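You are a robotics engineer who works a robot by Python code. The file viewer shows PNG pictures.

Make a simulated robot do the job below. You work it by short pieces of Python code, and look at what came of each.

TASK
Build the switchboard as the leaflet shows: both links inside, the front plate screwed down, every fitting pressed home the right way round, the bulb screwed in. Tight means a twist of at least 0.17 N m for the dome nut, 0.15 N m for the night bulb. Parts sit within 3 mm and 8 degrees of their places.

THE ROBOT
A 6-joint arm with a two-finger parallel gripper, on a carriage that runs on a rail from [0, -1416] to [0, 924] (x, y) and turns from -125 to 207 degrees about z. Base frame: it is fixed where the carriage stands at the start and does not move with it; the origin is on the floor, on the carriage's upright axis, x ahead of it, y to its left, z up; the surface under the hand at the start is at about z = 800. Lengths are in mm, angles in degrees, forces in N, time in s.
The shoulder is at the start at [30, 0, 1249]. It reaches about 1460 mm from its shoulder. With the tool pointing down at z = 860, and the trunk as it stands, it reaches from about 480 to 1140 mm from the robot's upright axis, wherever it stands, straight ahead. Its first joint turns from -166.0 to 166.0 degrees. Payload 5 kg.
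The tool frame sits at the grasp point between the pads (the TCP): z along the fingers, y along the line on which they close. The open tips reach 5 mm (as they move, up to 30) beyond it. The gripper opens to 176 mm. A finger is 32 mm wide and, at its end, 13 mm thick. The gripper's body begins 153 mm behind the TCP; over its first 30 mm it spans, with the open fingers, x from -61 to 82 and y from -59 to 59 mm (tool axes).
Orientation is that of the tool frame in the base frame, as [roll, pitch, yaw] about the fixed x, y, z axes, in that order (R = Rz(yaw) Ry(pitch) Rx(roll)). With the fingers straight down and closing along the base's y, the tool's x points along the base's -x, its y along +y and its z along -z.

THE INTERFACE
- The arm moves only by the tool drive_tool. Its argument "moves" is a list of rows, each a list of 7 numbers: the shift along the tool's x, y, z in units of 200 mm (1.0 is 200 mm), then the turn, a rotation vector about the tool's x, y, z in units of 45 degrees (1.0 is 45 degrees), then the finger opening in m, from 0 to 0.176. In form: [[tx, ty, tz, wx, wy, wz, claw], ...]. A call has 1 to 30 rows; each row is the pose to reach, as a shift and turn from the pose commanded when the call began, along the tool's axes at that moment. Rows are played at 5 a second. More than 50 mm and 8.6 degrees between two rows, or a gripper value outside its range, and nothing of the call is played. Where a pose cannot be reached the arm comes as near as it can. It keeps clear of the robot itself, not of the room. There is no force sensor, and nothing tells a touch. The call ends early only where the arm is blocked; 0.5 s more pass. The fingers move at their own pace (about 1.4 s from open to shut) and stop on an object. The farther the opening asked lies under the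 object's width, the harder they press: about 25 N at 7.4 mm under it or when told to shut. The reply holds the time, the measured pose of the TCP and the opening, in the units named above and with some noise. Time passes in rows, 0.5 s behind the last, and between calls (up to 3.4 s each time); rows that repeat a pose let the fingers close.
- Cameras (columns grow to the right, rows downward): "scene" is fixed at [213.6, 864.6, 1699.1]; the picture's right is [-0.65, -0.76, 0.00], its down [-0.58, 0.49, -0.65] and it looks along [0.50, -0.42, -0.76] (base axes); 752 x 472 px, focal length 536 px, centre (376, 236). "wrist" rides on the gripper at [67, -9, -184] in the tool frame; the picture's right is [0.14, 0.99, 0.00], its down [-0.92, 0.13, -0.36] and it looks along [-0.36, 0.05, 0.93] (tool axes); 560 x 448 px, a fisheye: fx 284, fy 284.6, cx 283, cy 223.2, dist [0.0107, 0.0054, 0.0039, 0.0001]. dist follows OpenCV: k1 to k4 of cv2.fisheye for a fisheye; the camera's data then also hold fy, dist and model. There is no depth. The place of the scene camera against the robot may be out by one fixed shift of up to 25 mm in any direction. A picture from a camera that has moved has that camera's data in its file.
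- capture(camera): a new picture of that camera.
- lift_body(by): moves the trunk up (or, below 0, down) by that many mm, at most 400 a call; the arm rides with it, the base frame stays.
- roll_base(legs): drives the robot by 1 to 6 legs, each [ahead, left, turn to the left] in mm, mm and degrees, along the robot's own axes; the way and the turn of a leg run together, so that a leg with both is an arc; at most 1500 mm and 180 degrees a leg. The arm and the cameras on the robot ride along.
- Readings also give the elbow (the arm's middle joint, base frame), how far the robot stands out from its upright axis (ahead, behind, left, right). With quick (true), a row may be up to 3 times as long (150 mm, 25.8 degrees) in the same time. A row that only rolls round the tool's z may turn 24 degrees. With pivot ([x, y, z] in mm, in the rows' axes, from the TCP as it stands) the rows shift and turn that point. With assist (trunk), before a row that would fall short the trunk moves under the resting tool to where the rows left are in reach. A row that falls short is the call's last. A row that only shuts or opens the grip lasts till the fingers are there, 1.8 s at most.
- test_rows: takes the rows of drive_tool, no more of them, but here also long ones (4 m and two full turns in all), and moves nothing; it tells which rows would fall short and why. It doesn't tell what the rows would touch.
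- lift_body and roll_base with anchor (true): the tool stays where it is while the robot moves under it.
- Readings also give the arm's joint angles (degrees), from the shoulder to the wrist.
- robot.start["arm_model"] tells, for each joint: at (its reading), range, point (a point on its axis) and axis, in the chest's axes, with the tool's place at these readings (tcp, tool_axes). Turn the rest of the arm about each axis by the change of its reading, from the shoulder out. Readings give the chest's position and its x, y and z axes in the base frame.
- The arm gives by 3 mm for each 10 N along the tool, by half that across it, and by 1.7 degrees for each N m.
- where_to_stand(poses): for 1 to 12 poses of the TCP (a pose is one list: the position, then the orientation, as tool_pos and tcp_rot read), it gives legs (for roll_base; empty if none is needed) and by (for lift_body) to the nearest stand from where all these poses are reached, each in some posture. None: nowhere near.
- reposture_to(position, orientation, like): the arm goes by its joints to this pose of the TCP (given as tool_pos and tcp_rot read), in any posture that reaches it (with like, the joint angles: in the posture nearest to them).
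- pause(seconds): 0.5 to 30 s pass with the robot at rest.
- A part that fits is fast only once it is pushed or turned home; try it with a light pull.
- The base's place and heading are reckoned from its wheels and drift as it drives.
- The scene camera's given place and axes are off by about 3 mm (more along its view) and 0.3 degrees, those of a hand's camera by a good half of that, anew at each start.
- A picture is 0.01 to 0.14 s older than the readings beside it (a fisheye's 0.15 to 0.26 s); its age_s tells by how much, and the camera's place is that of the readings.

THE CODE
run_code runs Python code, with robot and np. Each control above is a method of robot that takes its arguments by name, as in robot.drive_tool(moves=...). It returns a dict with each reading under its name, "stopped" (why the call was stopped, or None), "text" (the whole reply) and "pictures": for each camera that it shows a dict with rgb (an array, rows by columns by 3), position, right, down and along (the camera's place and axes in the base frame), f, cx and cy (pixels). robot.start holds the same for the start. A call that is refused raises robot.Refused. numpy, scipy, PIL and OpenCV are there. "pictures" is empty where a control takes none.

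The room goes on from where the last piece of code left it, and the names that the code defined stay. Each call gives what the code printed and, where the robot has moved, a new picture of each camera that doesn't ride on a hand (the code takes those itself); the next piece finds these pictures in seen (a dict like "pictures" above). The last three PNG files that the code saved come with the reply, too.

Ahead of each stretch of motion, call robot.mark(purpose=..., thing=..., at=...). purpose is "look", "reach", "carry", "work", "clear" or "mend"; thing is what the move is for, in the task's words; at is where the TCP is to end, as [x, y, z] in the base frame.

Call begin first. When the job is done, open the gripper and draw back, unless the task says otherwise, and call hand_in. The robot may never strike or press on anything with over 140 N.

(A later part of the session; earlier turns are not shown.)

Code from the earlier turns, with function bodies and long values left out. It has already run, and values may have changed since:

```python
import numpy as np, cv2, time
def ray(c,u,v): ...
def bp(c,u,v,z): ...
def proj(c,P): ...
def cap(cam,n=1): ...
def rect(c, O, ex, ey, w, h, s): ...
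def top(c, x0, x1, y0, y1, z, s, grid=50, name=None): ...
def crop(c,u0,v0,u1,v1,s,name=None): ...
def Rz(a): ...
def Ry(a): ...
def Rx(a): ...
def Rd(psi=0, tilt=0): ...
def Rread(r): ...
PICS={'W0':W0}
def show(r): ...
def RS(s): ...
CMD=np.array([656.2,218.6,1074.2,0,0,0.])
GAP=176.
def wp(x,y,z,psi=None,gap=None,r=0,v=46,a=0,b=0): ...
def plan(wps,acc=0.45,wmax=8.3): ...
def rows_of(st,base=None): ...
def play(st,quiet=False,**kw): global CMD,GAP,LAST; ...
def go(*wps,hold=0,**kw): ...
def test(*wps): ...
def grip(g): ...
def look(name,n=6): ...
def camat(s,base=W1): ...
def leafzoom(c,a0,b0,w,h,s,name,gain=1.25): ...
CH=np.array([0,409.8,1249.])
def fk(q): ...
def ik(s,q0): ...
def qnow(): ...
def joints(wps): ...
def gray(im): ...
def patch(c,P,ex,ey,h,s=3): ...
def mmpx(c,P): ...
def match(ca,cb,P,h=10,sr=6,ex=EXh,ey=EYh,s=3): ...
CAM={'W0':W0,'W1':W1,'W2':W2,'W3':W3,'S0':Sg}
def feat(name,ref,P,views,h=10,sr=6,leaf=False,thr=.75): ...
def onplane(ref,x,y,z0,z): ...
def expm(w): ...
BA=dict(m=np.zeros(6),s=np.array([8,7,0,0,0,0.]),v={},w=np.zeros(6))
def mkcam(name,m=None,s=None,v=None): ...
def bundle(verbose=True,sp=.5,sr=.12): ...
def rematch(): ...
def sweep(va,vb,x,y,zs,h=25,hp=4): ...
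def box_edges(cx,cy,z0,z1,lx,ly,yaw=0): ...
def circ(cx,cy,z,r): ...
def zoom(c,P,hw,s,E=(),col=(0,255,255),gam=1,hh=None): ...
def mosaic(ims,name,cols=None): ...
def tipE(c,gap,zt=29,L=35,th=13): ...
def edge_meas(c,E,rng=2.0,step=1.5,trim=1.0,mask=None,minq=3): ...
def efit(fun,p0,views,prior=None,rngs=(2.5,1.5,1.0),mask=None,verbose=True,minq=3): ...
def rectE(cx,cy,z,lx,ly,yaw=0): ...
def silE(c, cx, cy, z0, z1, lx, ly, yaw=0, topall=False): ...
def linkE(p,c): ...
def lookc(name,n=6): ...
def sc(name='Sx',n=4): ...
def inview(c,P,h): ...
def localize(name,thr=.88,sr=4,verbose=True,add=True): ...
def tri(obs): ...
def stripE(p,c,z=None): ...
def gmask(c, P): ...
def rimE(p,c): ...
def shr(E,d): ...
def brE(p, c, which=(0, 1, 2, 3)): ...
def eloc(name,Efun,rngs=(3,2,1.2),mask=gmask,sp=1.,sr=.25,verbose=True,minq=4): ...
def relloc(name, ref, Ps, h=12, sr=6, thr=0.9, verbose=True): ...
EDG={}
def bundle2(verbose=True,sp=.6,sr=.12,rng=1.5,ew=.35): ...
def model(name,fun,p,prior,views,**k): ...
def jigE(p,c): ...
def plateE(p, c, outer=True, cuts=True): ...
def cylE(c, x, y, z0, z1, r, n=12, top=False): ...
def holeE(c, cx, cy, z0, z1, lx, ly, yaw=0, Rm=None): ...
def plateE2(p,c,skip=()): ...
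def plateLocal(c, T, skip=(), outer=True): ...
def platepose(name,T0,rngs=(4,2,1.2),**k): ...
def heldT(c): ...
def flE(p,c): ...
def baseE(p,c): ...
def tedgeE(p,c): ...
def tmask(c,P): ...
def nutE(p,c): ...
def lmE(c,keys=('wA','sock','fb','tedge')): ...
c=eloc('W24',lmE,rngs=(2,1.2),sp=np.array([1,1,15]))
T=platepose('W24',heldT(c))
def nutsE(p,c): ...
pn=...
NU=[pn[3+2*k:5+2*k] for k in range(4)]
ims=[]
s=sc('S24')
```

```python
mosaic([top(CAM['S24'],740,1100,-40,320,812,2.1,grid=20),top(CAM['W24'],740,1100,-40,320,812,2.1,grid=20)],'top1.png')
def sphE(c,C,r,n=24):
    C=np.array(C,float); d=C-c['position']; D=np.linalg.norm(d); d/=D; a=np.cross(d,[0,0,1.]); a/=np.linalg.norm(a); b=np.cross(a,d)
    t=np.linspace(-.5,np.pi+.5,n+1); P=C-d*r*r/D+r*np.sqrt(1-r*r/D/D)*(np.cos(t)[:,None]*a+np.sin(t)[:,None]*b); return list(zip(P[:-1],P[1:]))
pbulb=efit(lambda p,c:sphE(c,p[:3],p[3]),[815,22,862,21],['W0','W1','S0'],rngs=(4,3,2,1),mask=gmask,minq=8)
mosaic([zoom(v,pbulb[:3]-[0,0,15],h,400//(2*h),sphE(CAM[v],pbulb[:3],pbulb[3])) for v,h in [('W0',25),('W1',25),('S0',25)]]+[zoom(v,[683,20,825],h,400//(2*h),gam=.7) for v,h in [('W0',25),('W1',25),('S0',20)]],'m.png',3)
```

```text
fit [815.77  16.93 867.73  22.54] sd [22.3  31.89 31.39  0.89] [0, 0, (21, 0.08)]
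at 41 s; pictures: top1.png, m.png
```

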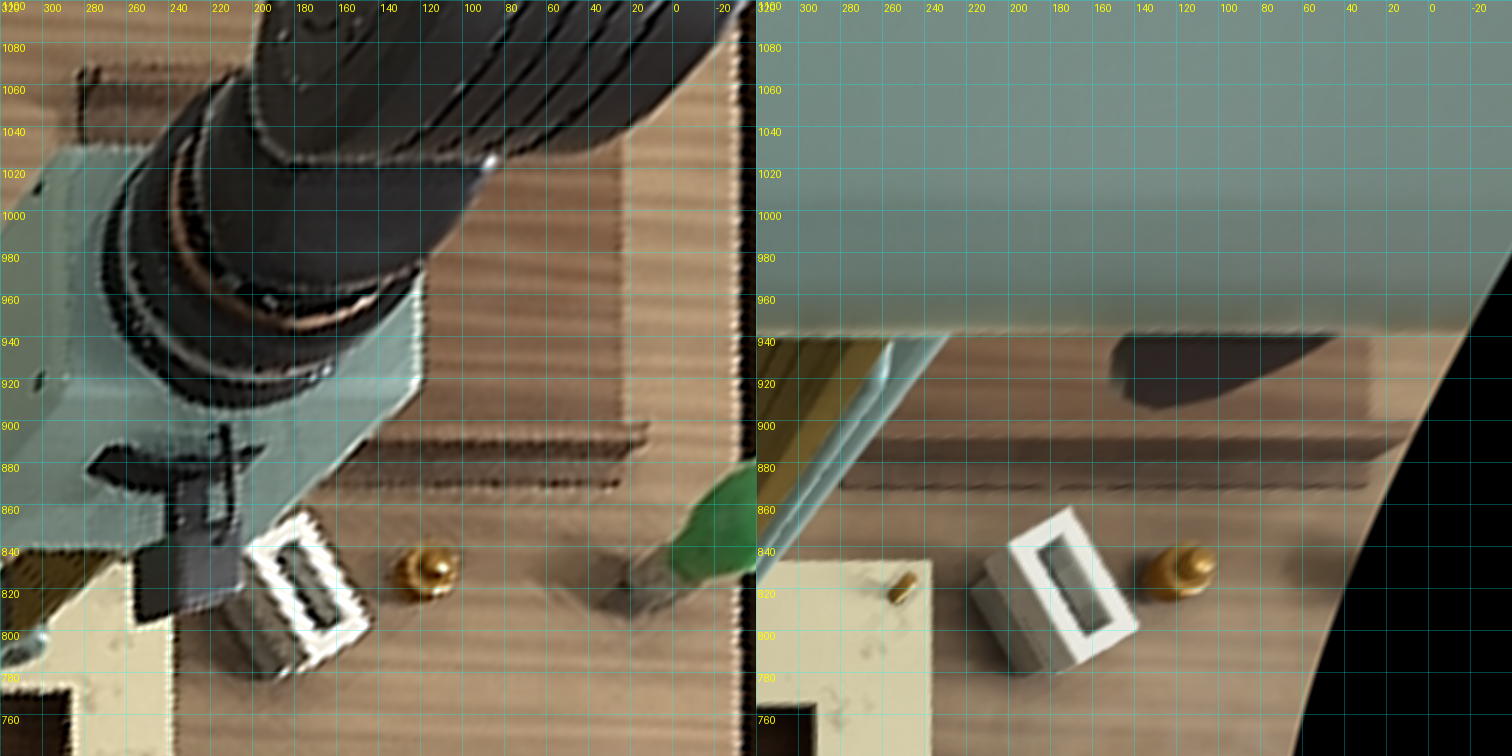

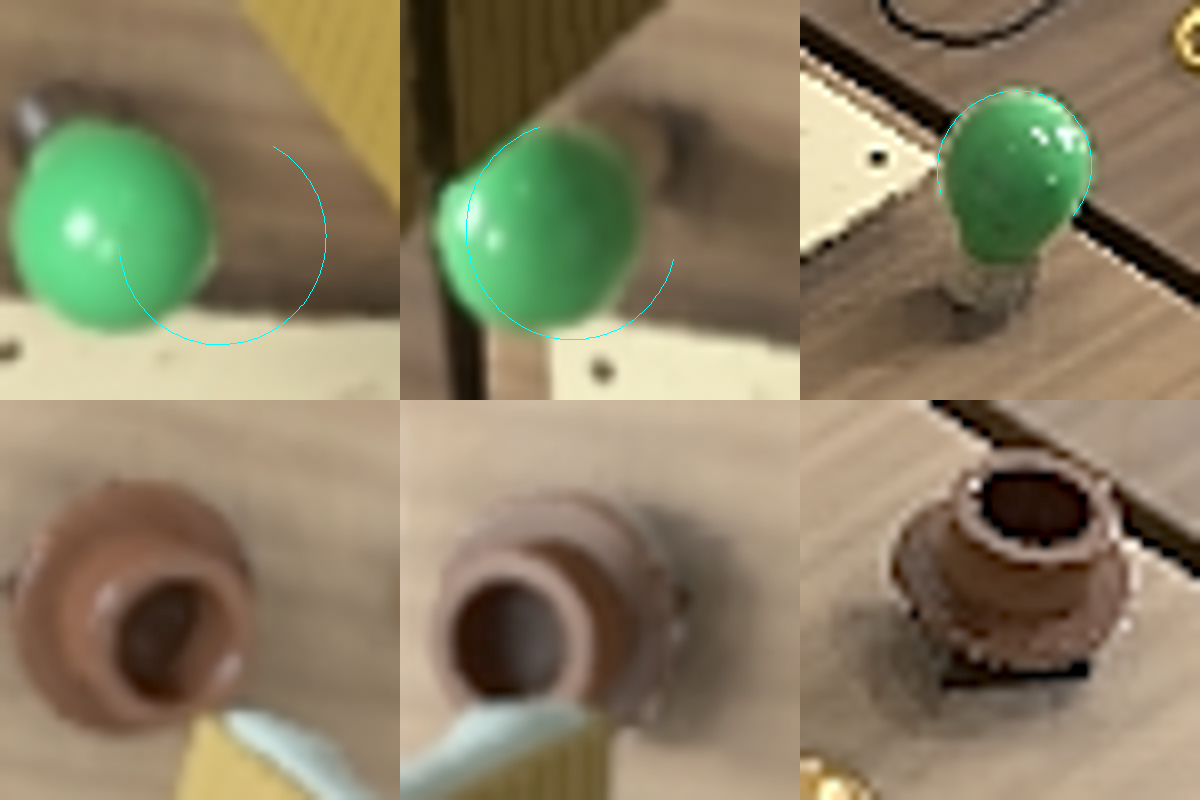

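```python
class Seq:
    def __init__(s): s.st=[]
    def _do(s,f):
        global CMD,GAP
        c,g=CMD,GAP
        if s.st: CMD,GAP=s.st[-1][0].copy(),s.st[-1][1]
        try: s.st+=f()
        finally: CMD,GAP=c,g
        return s
    def go(s,*wps,**k): return s._do(lambda:plan(wps,**k))
    def grip(s,g): return s._do(lambda:[(CMD.copy(),g)])
    def hold(s,n=1): return s._do(lambda:[(CMD.copy(),GAP)]*n)
    def turn(s,dpsi,dz=0,w=22):
        def f():
            n=int(np.ceil(abs(dpsi)/w))+1; wt=np.ones(n); 
            if n>2: wt[0]=wt[-1]=.5
            u=np.cumsum(wt)/wt.sum(); return [(CMD+np.array([0,0,dz*t,dpsi*t,0,0]),GAP) for t in u]
        return s._do(f)
    def run(s,**k): return play(s.st,**k)
def az(x,y): return np.degrees(np.arctan2(y-409.8,x))
robot.mark(purpose='clear',thing='front plate',at=[724.5,422.8,915])
Seq().go(wp(724.5,422.75,870.5,v=8)).grip(36).run()
robot.mark(purpose='reach',thing='dome nut',at=[829.2,115,834])
Seq().go(wp(724.5,422.75,925,0.07,r=22),wp(829.2,115,925,145,r=40),wp(829.2,115,866,v=25),wmax=15).run(quick=True)
c=lookc('W25')
crop(c,0,0,560,448,2.6,'w.png')
```

```text
rows 3 t 42.3 cmd [724.5 422.8 870.5   0.1   0.    0. ] err [0.1 0.2 0.7] rot err [-0.1  0.1 -0.2] gap 35.6 J [-1.1, 48.9, 0.0, 114.7, -0.4, 16.5, 1.4] chest z 1248.8
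rows 14 t 45.5 cmd [829.2 115.  866.  145.    0.    0. ] err [-0.5 -1.1  0.2] rot err [ 0.2 -0.1 -0.2] gap 35.6 J [20.3, 56.1, 0.0, 91.8, 0.2, 32.0, -165.6] chest z 1248.8
at 46 s; pictures: scene, w.png
```

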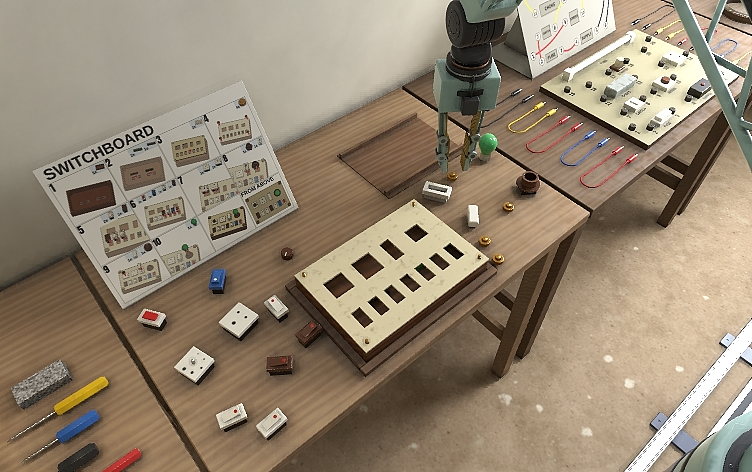

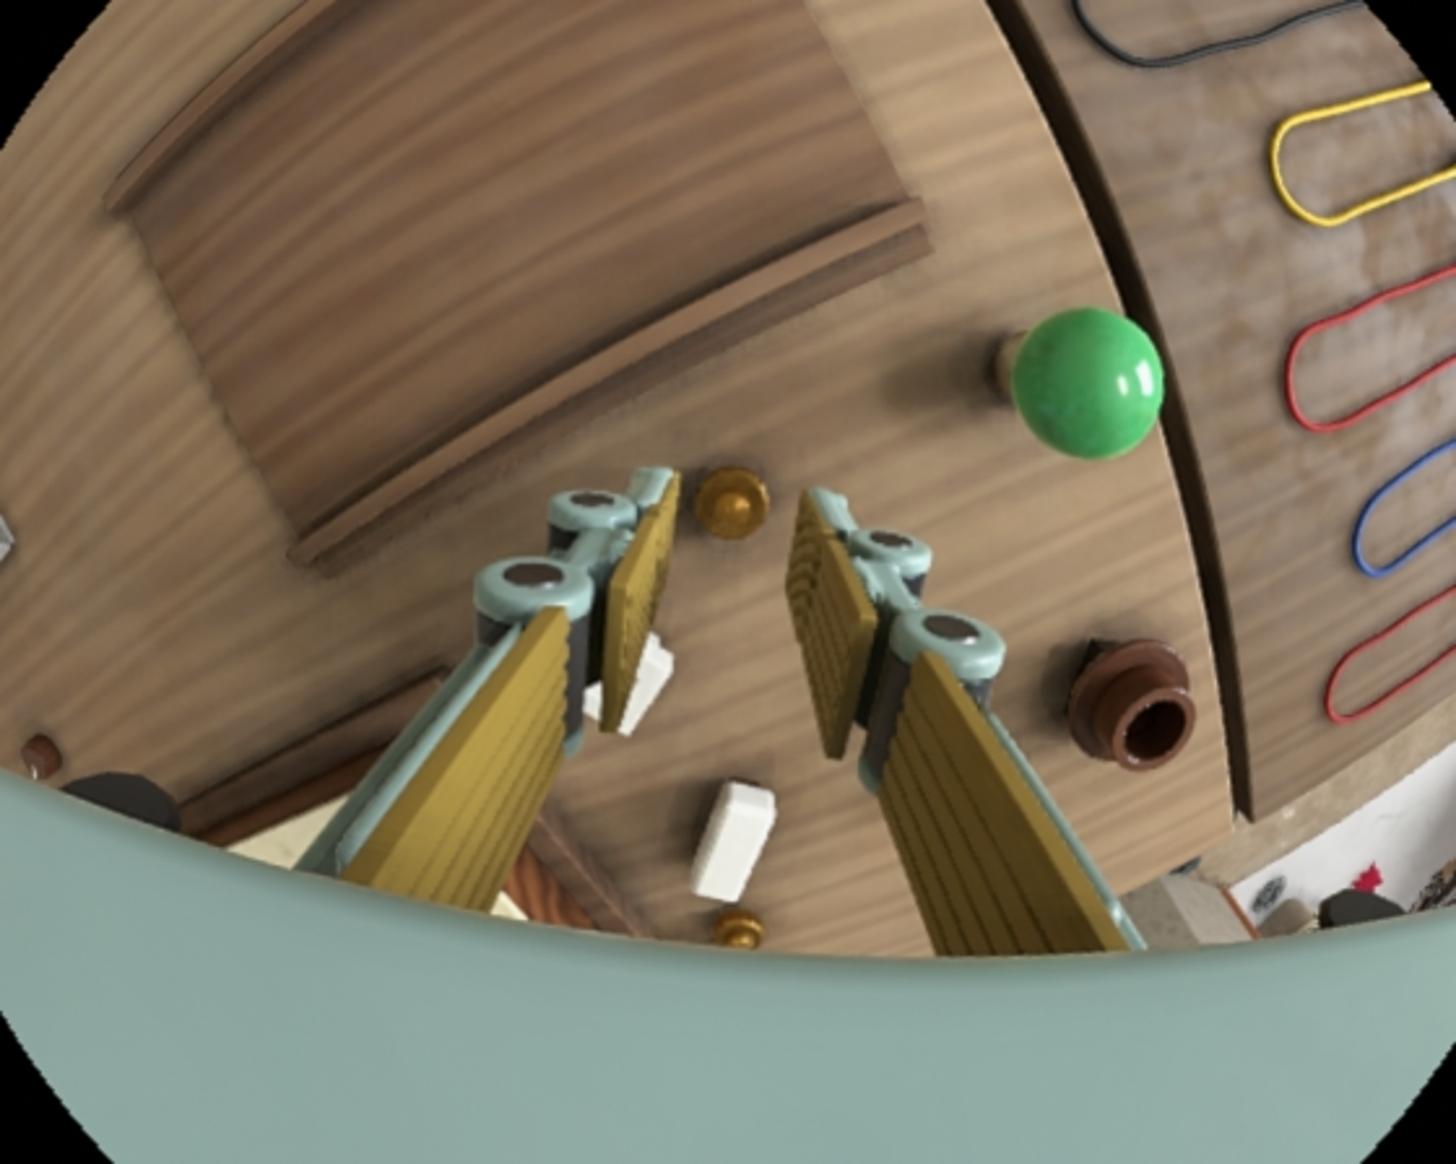

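```python
r=robot.lift_body(by=-170,anchor=True); print(r['text']); LAST=r; CH=CH-[0,0,170]
c=lookc('W26')
RP=[[812,4,858],[683,15,835],[701,180,828],[890,30,815],[890,270,815],[1060,270,815],[870,-100,801],[930,-110,801],[829,115,812],[760,-110,801],[790,160,830]]
c=relloc('W26','W25',RP,h=12,sr=8)
```

```text
clock: 48.7
tool_pos: [828.0, 114.9, 866.6]
tcp_rot: [-179.8, -0.1, -35.3]
finger_gap: 35.6
joint angles: [20.3, 45.1, 0.0, 90.9, 0.1, 43.8, -165.4]
elbow: [492.2, 238.9, 1507.1]
trunk travel left (down, up): [-46.0, 304.0]
robot x, y, heading: [0.4, 411.0, -0.1]
stands out: [912.0, 247.0, 743.0, 2057.0]
chest position: [-0.1, 410.7, 1081.3]
chest axes: [[1.0, -0.0028, -0.0001], [0.0028, 1.0, 0.0], [0.0001, 0.0, 1.0]]
W26 7 patches med 0.06 give vs W25 [ 0.01  0.28 -0.87 -0.28 -0.32 -0.19] moved [ 0.01  0.28 -0.87]
at 49 s; pictures: scene
```

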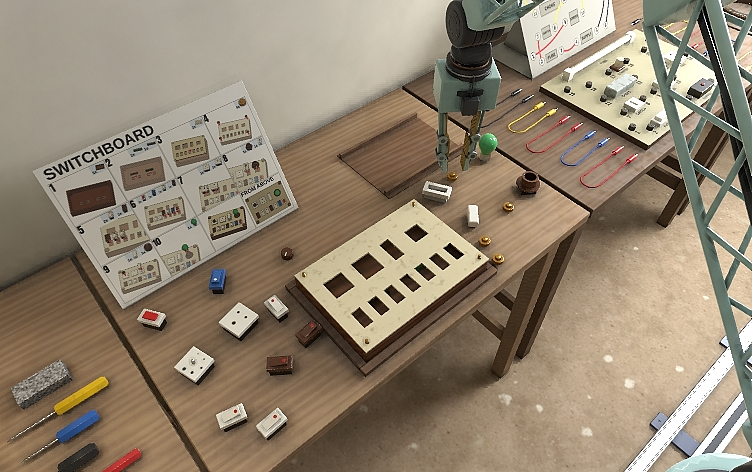

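```python
CH[2]=1081.
def nutE1(p,c): return cylE(c,p[0],p[1],p[2]-8.3,p[2],p[3],n=12)[:24]
def nutfit(name,P0,rngs=(3,2,1),zs=.01,rs=.5,mask=gmask): return efit(nutE1,[*P0,12],[name],prior=[5,5,zs,rs],rngs=rngs,mask=mask,minq=5)
def at_depth(c,z):
    a=c['toolR'][:,2]; return c['toolp']+a*(z-c['toolp'][2])/a[2]
q=nutfit('W26',[829.2,115,812.5]); c=CAM['W26']; d=q[:2]-at_depth(c,c['toolp'][2]-25)[:2]; print('offset',d)
go(wp(CMD[0]+d[0],CMD[1]+d[1],850,r=4,v=15),wp(CMD[0]+d[0],CMD[1]+d[1],834.5,v=12)); grip(15)
c=lookc('W27'); c=relloc('W27','W26',RP,h=12,sr=8,thr=.85)
q2=nutfit('W27',[*q[:2],812.5],mask=None); held=c['toolR'].T@(q2[:3]-c['toolp']); print('held',held)
mosaic([zoom('W26',q[:3],30,12,nutE1(q,CAM['W26'])),zoom('W27',q[:3],30,12,nutE1(q2,c))],'m.png')
```

```text
fit [829.78 115.58 812.5   11.49] sd [0.09 0.11 0.01 0.07] [(21, 0.18)]
offset [0.4 0.4]
rows 3 t 49.7 cmd [829.6 115.4 834.5 145.    0.    0. ] err [-1.4 -2.6  0.5] rot err [ 0.1 -0.2 -0.3] gap 35.6 J [20.3, 47.1, 0.0, 91.5, 0.1, 41.3, -165.4] chest z 1081.2
rows 1 t 50.4 cmd [829.6 115.4 834.5 145.    0.    0. ] err [-1.5 -2.7  0.9] rot err [ 0.1 -0.2 -0.3] gap 24.6 J [20.3, 47.1, 0.0, 91.5, 0.1, 41.3, -165.4] chest z 1081.2
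W27 6 patches med 0.44 give vs W26 [-0.03 -0.83 -0.68  0.18 -0.06 -0.01] moved [  0.4   -0.41 -32.18]
fit [829.62 116.06 812.5   11.73] sd [0.09 0.1  0.01 0.06] [(19, 0.2)]
held [-0.8 -0.9 20.4]
at 50 s; pictures: scene, m.png
```

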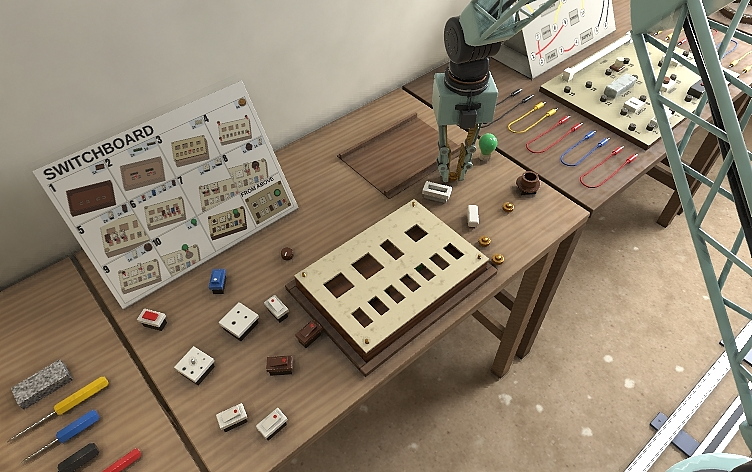

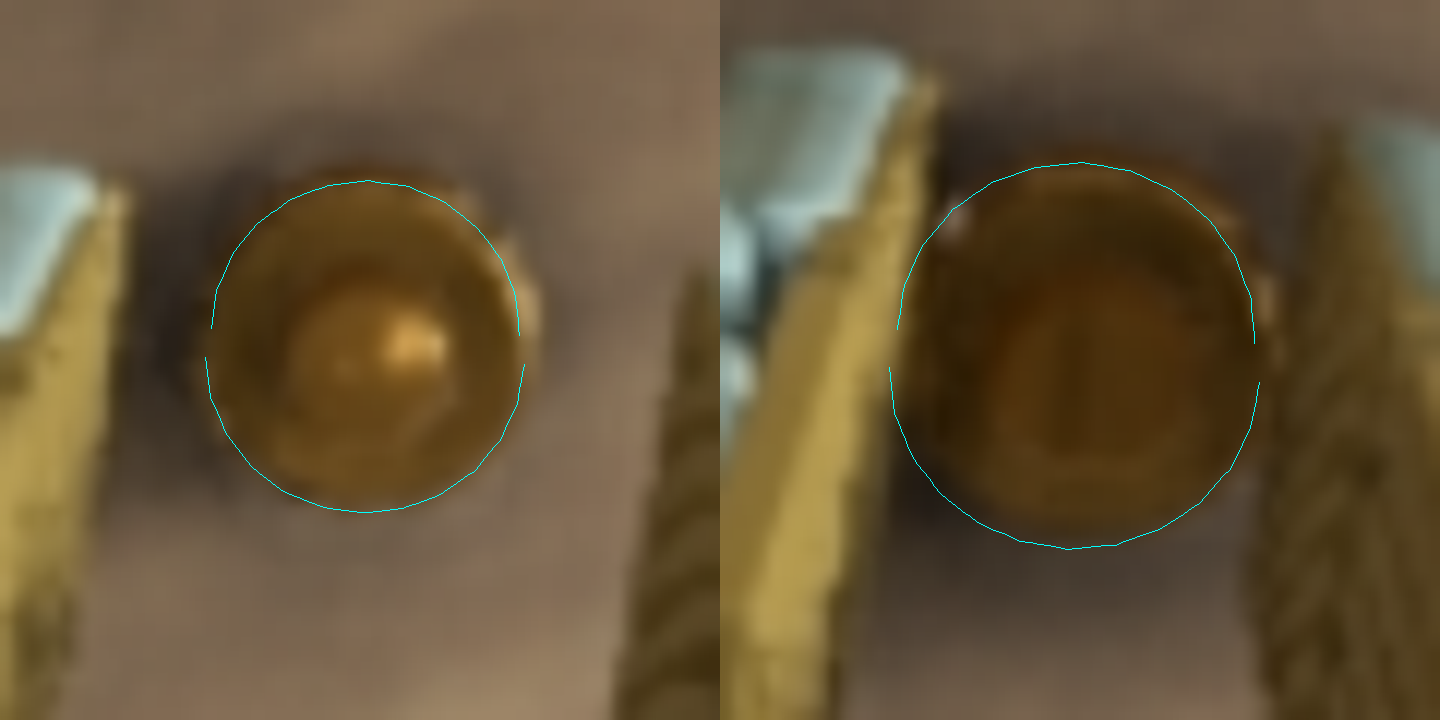

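```python
TP=np.array([695.6,424.5,849.9,0,0,0.]); PP=EDG['plate']['p'].copy(); PP[22]=3.5
ST={k:TP[:2]+np.array(v) for k,v in dict(NL=(-96,146),FL=(96,146),FR=(96,-146),NR=(-96,-146)).items()}
def ploc(name,skip=(),rngs=(4,2,1.2),extra=None,**k):
    return eloc(name,lambda c:plateLocal(c,TP,skip)+(extra(c) if extra else []),rngs=rngs,minq=8,**k)
robot.mark(purpose='carry',thing='dome nut',at=[*ST['FR'],888])
go(wp(829.6,115.4,912,145,r=45),wp(*ST['FR'],912,155,r=12),wp(*ST['FR'],899,v=10))
c=lookc('W28'); c=ploc('W28')
P=c['toolp']+c['toolR']@held; q=nutfit('W28',P,mask=None); print('held',c['toolR'].T@(q[:3]-c['toolp']))
crop(c,0,0,560,448,2.6,'w.png')
mosaic([zoom('W28',q[:3],30,14,nutE1(q,c)+cylE(c,*ST['FR'],850,858.3,3),gam=.7),zoom(sc(),q[:3],20,21,gam=.8)],'m.png')
```

```text
rows 8 t 52.4 cmd [791.6 278.5 899.  155.    0.    0. ] err [-0.6  0.5  0.6] rot err [ 0.   0.3 -0.1] gap 24.6 J [9.8, 38.2, 0.0, 101.8, 0.0, 40.2, -164.7] chest z 1081.2
W28 168 edge pts, med 0.08 corr [-1.17  0.12  0.47 -0.02  0.2  -0.34]
fit [790.64 278.26 879.02  12.07] sd [0.08 0.09 0.01 0.06] [(24, 0.21)]
held [ 0.4  0.2 20.4]
at 52 s; pictures: scene, w.png, m.png
```

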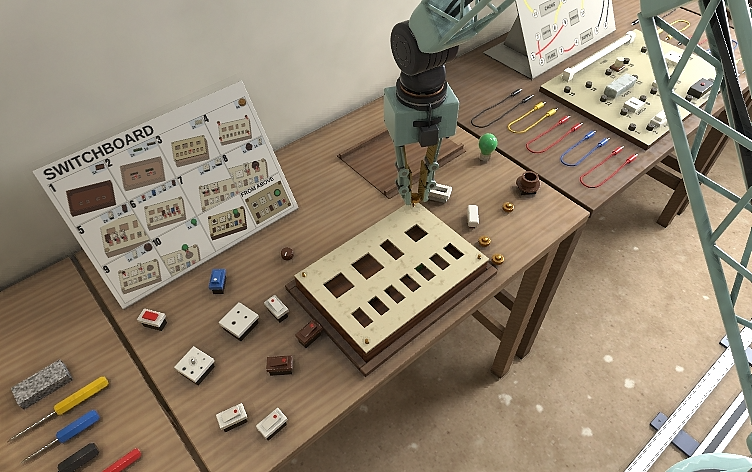

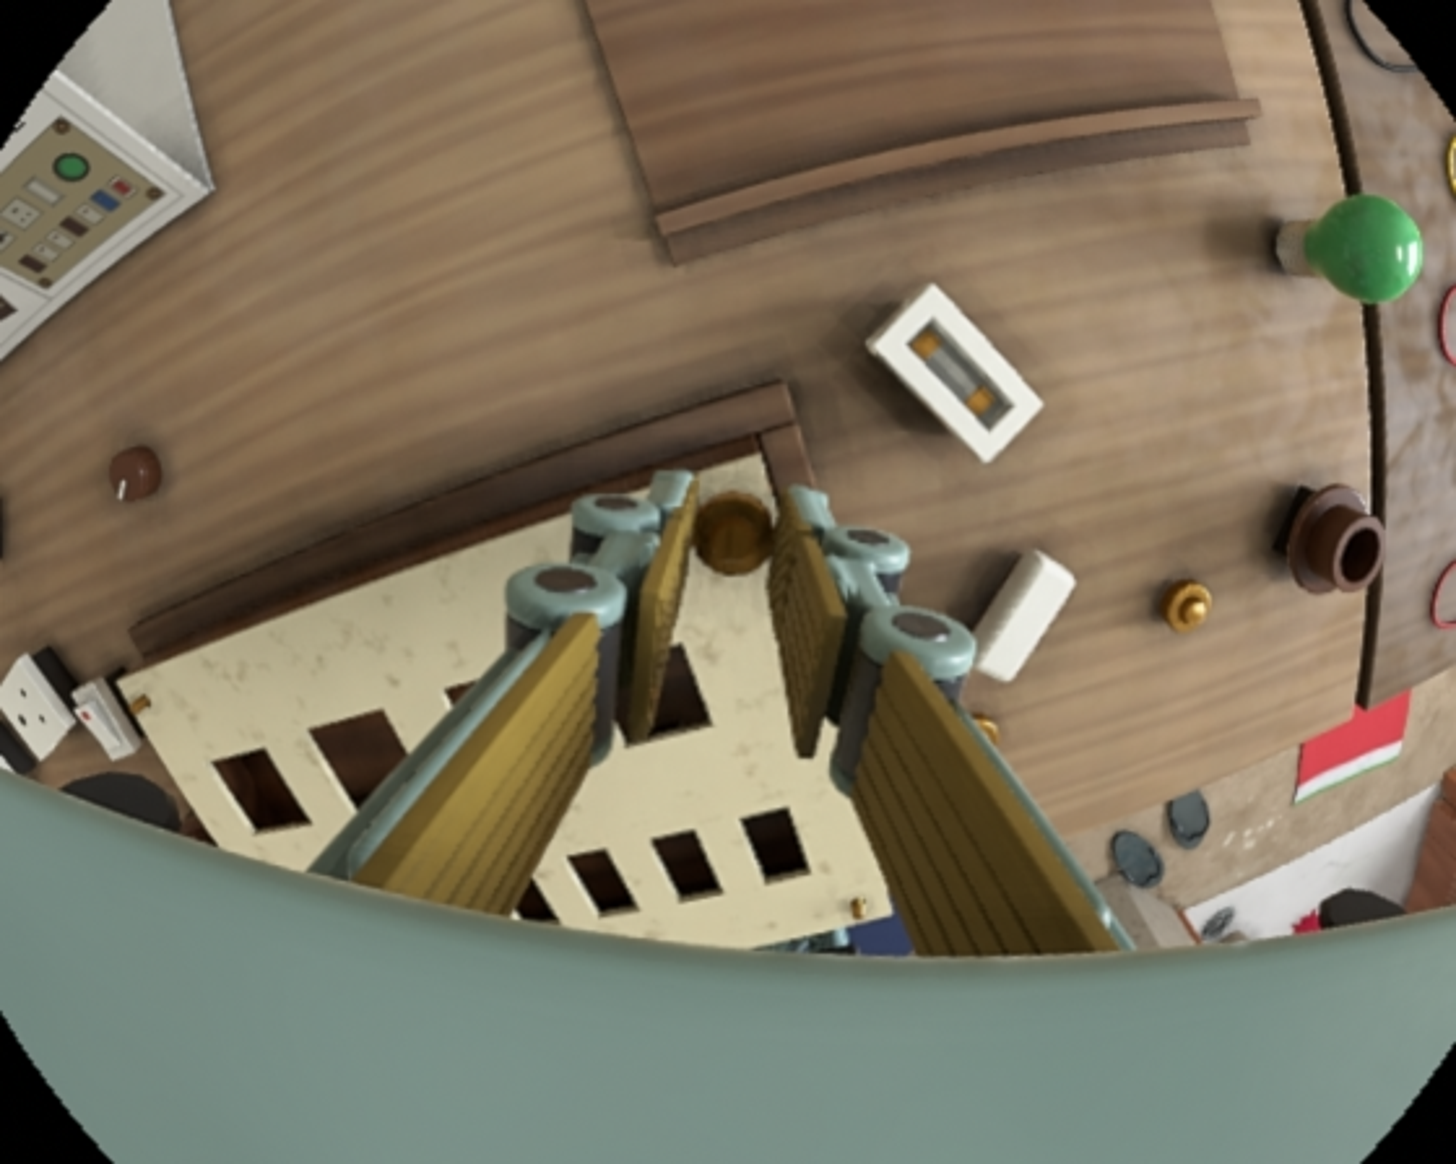

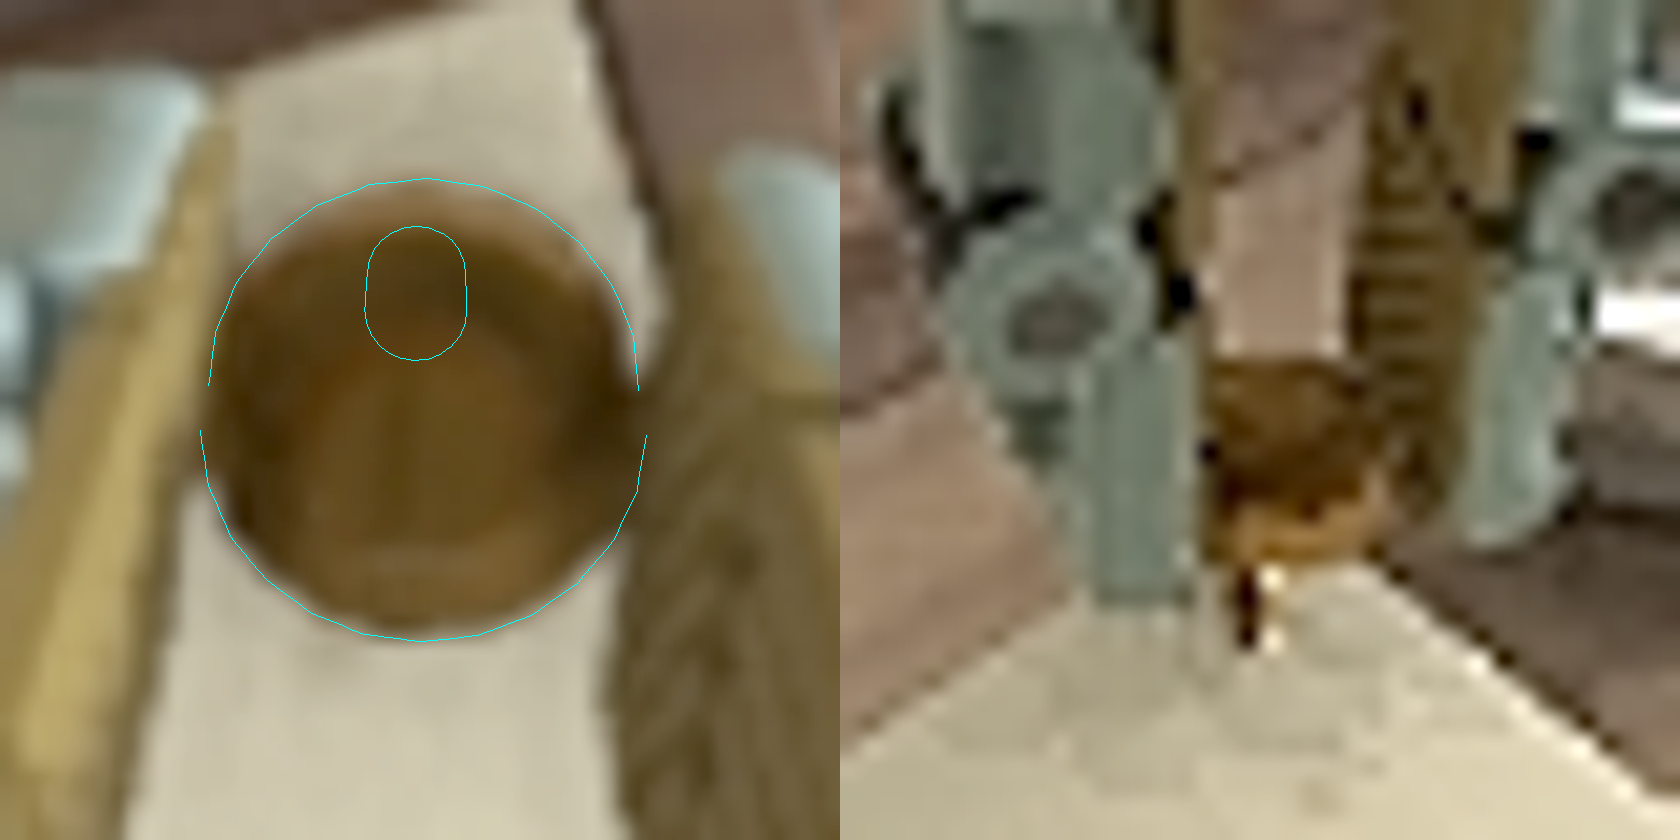

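```python
held=c['toolR'].T@(q[:3]-c['toolp']); d=ST['FR']-q[:2]; X,Y=CMD[0]+d[0],CMD[1]+d[1]
go(wp(X,Y,894,r=1.5,v=5),wp(X,Y,885,v=3))
def nutstate(name,ref=None,dz=0):
    c=lookc(name); PICS[name]['load']=True
    if ref: BA['v'][name]=BA['v'][ref]*[1,1,0,1,1,1]+[0,0,dz,0,0,0]
    c=ploc(name,sp=np.array([1,1,10]),sr=np.array([.25,.25,1.5]),rngs=(4,2.5,1.5,1.2))
    P=c['toolp']+c['toolR']@held; q=nutfit(name,P,mask=None,rngs=(2,1)); print('nut bottom above plate %.2f'%(P[2]-12.5-TP[2]),'held',c['toolR'].T@(q[:3]-c['toolp']))
    return c,q
c,q=nutstate('W29','W28',3)
mosaic([zoom('W29',q[:3],30,14,nutE1(q,c),gam=.7),zoom(sc(),q[:3],20,21,gam=.8)],'m.png')
```

```text
rows 4 t 53.3 cmd [792.6 278.7 885.  155.    0.    0. ] err [ 0.6 -0.9  2. ] rot err [ 0.   0.1 -0.3] gap 24.6 J [9.8, 39.0, 0.0, 101.9, 0.1, 39.2, -164.8] chest z 1081.3
W29 159 edge pts, med 0.09 corr [ 0.24  0.33  3.95 -0.09  0.11 -0.34]
fit [793.05 278.85 868.5   11.99] sd [0.08 0.09 0.01 0.06] [(21, 0.16)]
nut bottom above plate 6.10 held [ 0.4  0.  20.4]
at 53 s; pictures: scene, m.png
```

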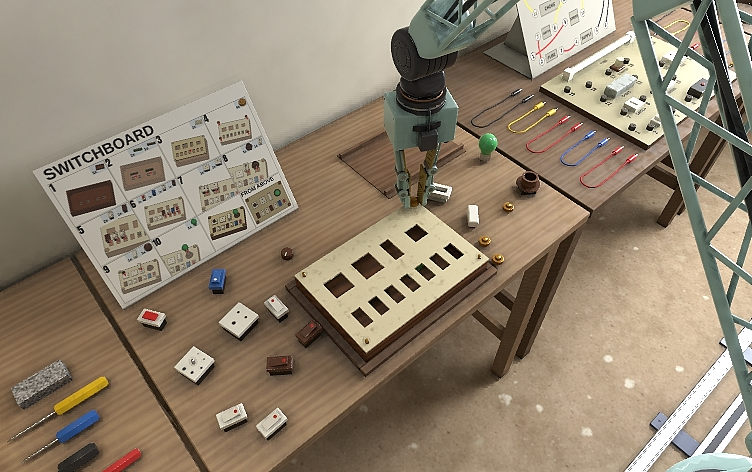

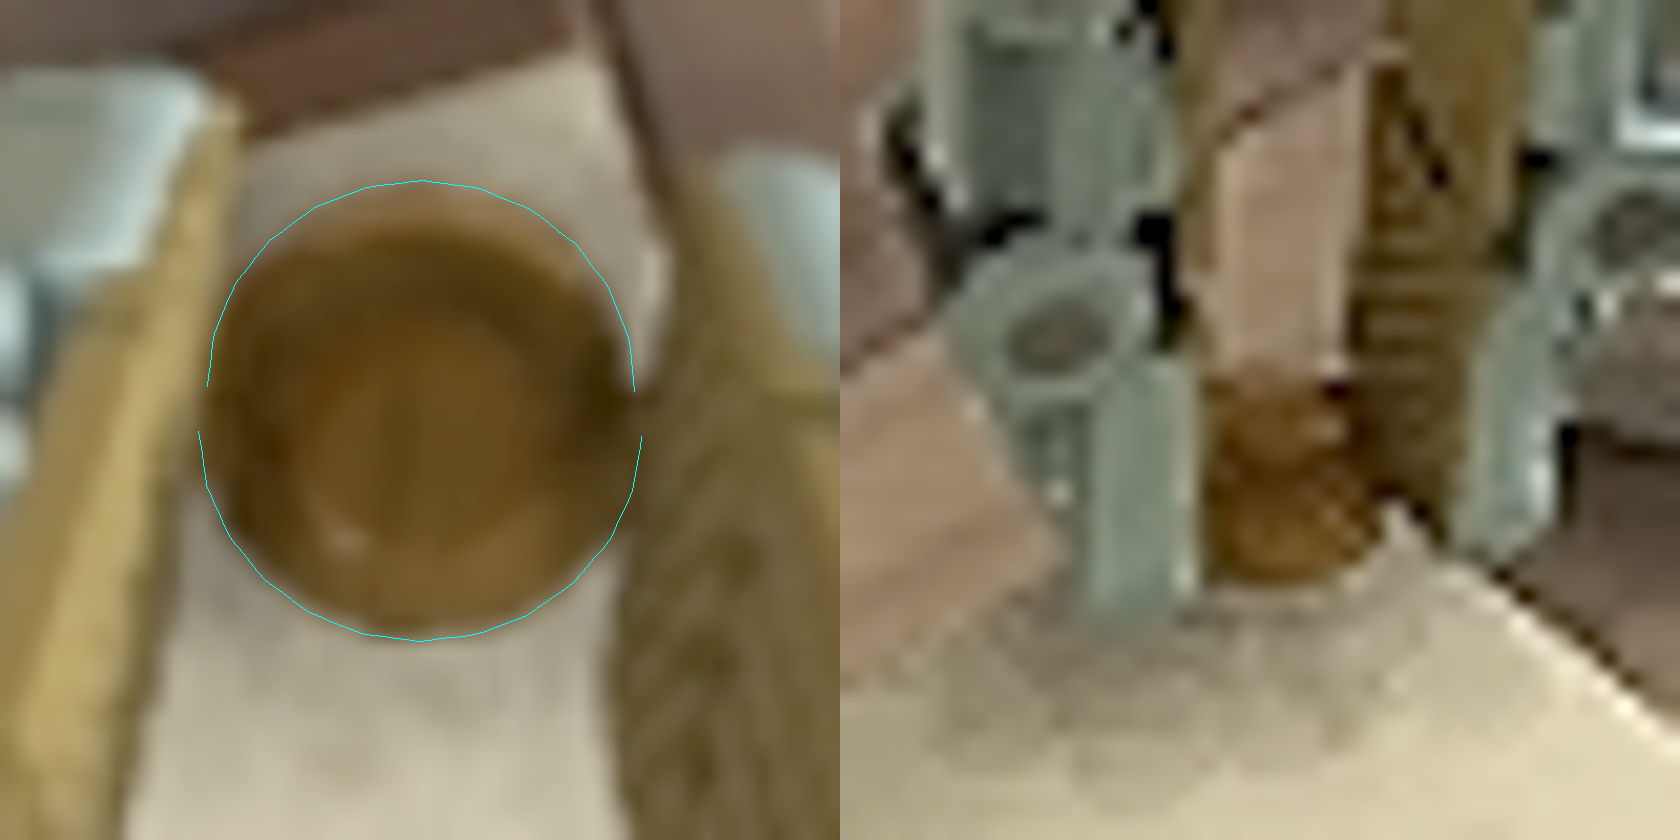

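```python
c,q=nutstate('W30','W29',4)
robot.mark(purpose='work',thing='dome nut',at=[X,Y,883])
Seq().go(wp(X-.6,Y,885,v=3)).turn(-155).run()
c,q=nutstate('W31','W28',1)
crop(c,0,0,560,448,2.6,'w.png')
mosaic([zoom('W31',q[:3],30,14,nutE1(q,c),gam=.7),zoom(sc(),q[:3],20,21,gam=.8)],'m.png')
```

```text
W30 159 edge pts, med 0.10 corr [ 0.24  0.33  3.94 -0.09  0.11 -0.34]
fit [793.04 278.86 868.5   11.98] sd [0.08 0.09 0.01 0.06] [(21, 0.16)]
nut bottom above plate 6.10 held [ 0.3  0.  20.4]
rows 10 t 55.9 cmd [792.  278.7 885.    0.    0.    0. ] err [-0.8 -0.6  2.3] rot err [-0.1 -0.2 -0.1] gap 24.6 J [9.8, 38.8, 0.0, 102.4, 0.0, 38.5, -9.8] chest z 1081.2
W31 856 edge pts, med 0.13 corr [-0.17  0.01  1.53 -0.03 -0.4   2.31]
fit [792.1  278.92 866.08  11.8 ] sd [0.12 0.09 0.01 0.08] [(17, 0.12)]
nut bottom above plate 3.68 held [-0.2  0.2 20.4]
at 56 s; pictures: scene, w.png, m.png
```

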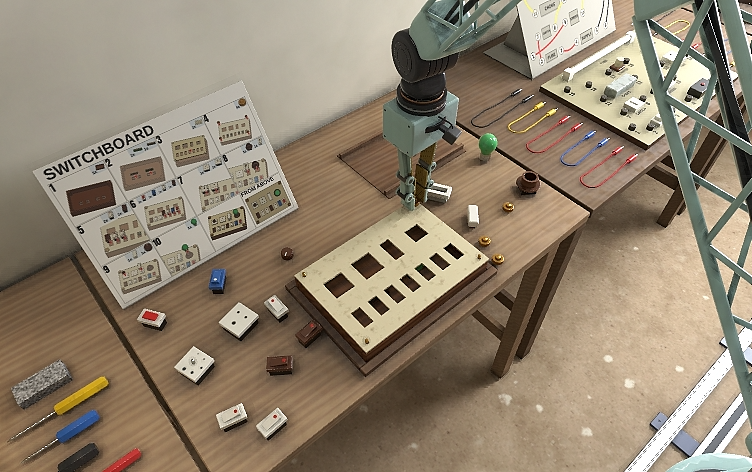

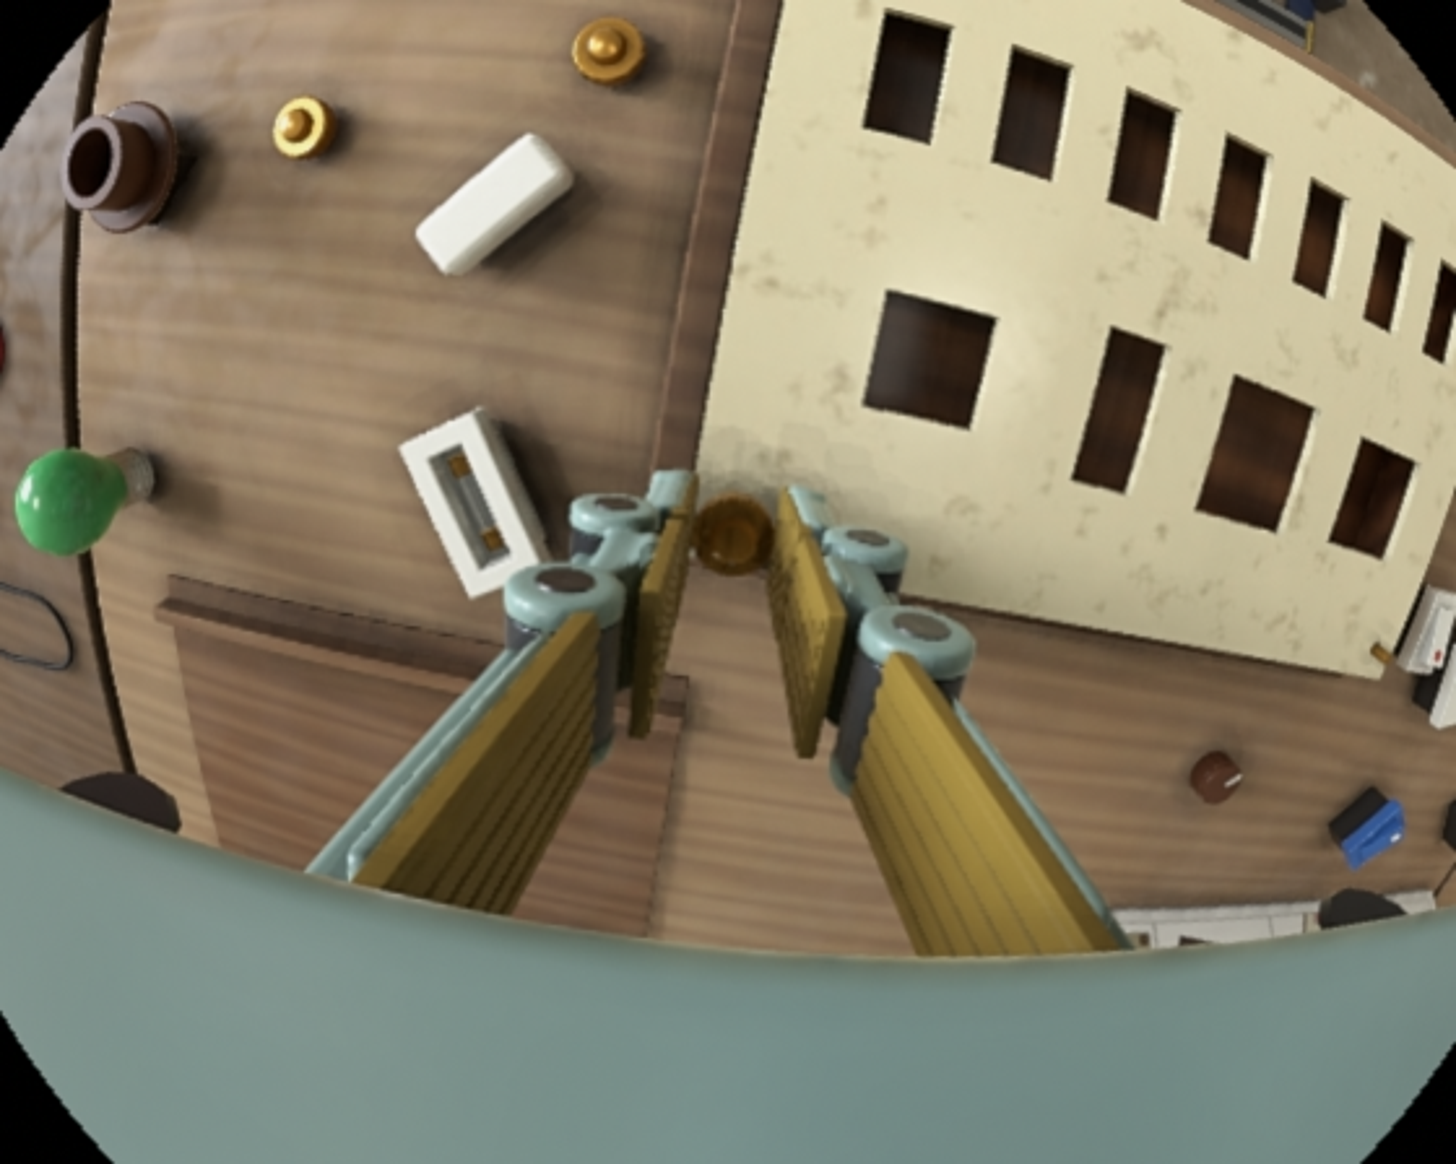

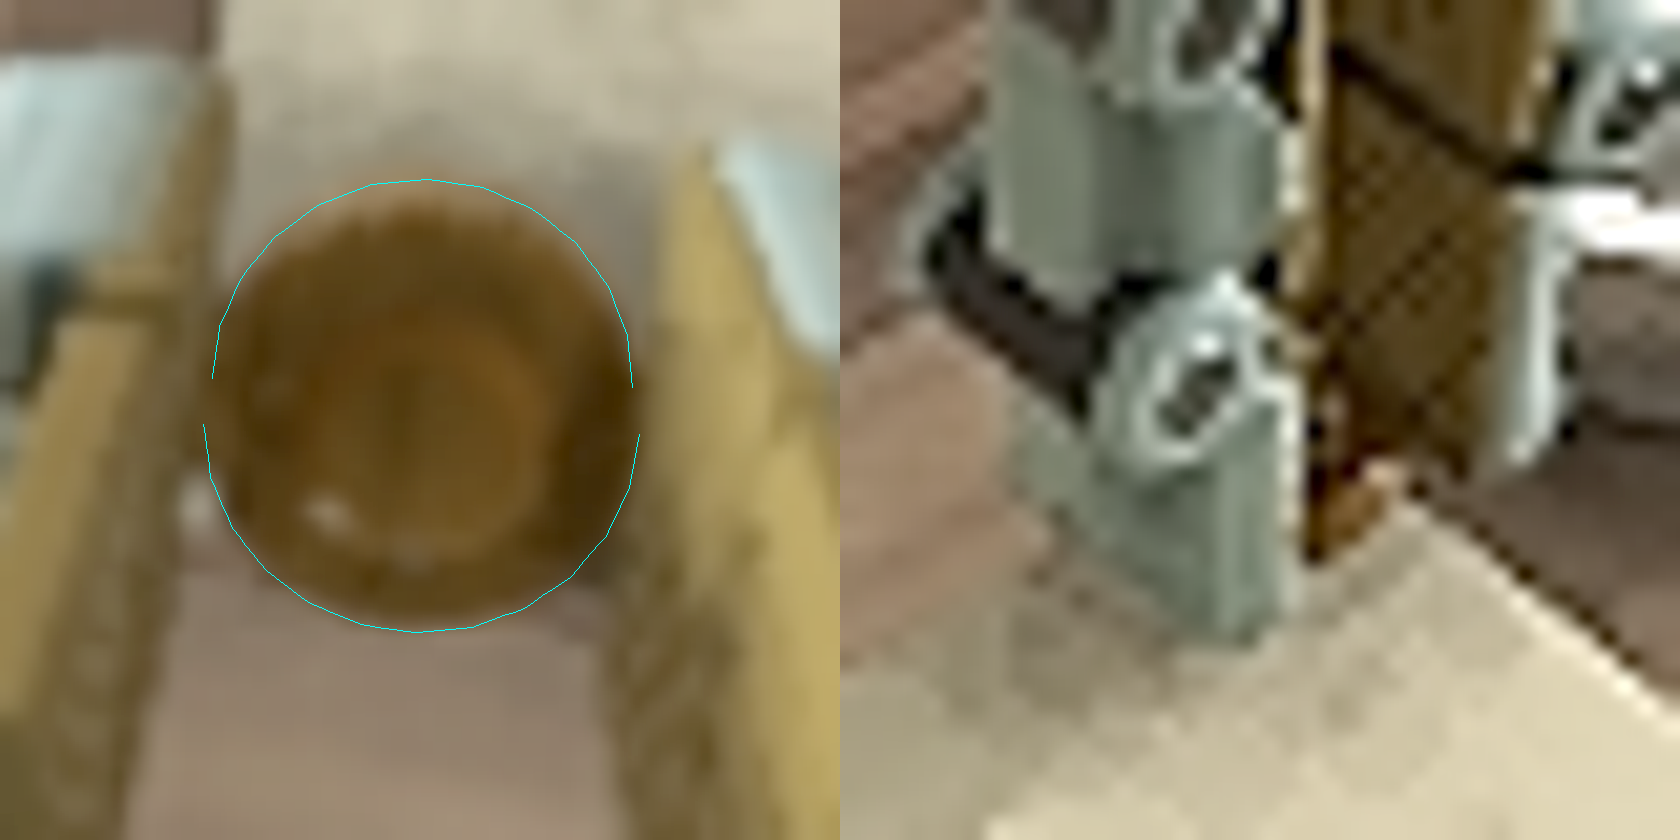

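```python
Seq().turn(-172,dz=-2.5).hold().run()
c,q=nutstate('W32','W28',2)
crop(c,0,0,560,448,2.6,'w.png')
mosaic([zoom('W32',q[:3],30,14,nutE1(q,c),gam=.7),zoom(sc(),q[:3],20,21,gam=.8)],'m.png')
```

```text
rows 10 t 58.3 cmd [ 792.   278.7  882.5 -172.     0.     0. ] err [-0.7 -1.5  3.1] rot err [-0.2 -0.  -0.1] gap 24.6 J [9.7, 39.0, 0.0, 102.2, -0.3, 38.7, 162.6] chest z 1081.2
W32 562 edge pts, med 0.15 corr [ 0.44  0.21  3.6  -0.13 -0.17  1.77]
fit [792.5  279.02 865.66  11.95] sd [0.08 0.09 0.01 0.06] [(21, 0.19)]
nut bottom above plate 3.26 held [ 0.1 -0.1 20.4]
at 58 s; pictures: scene, w.png, m.png
```

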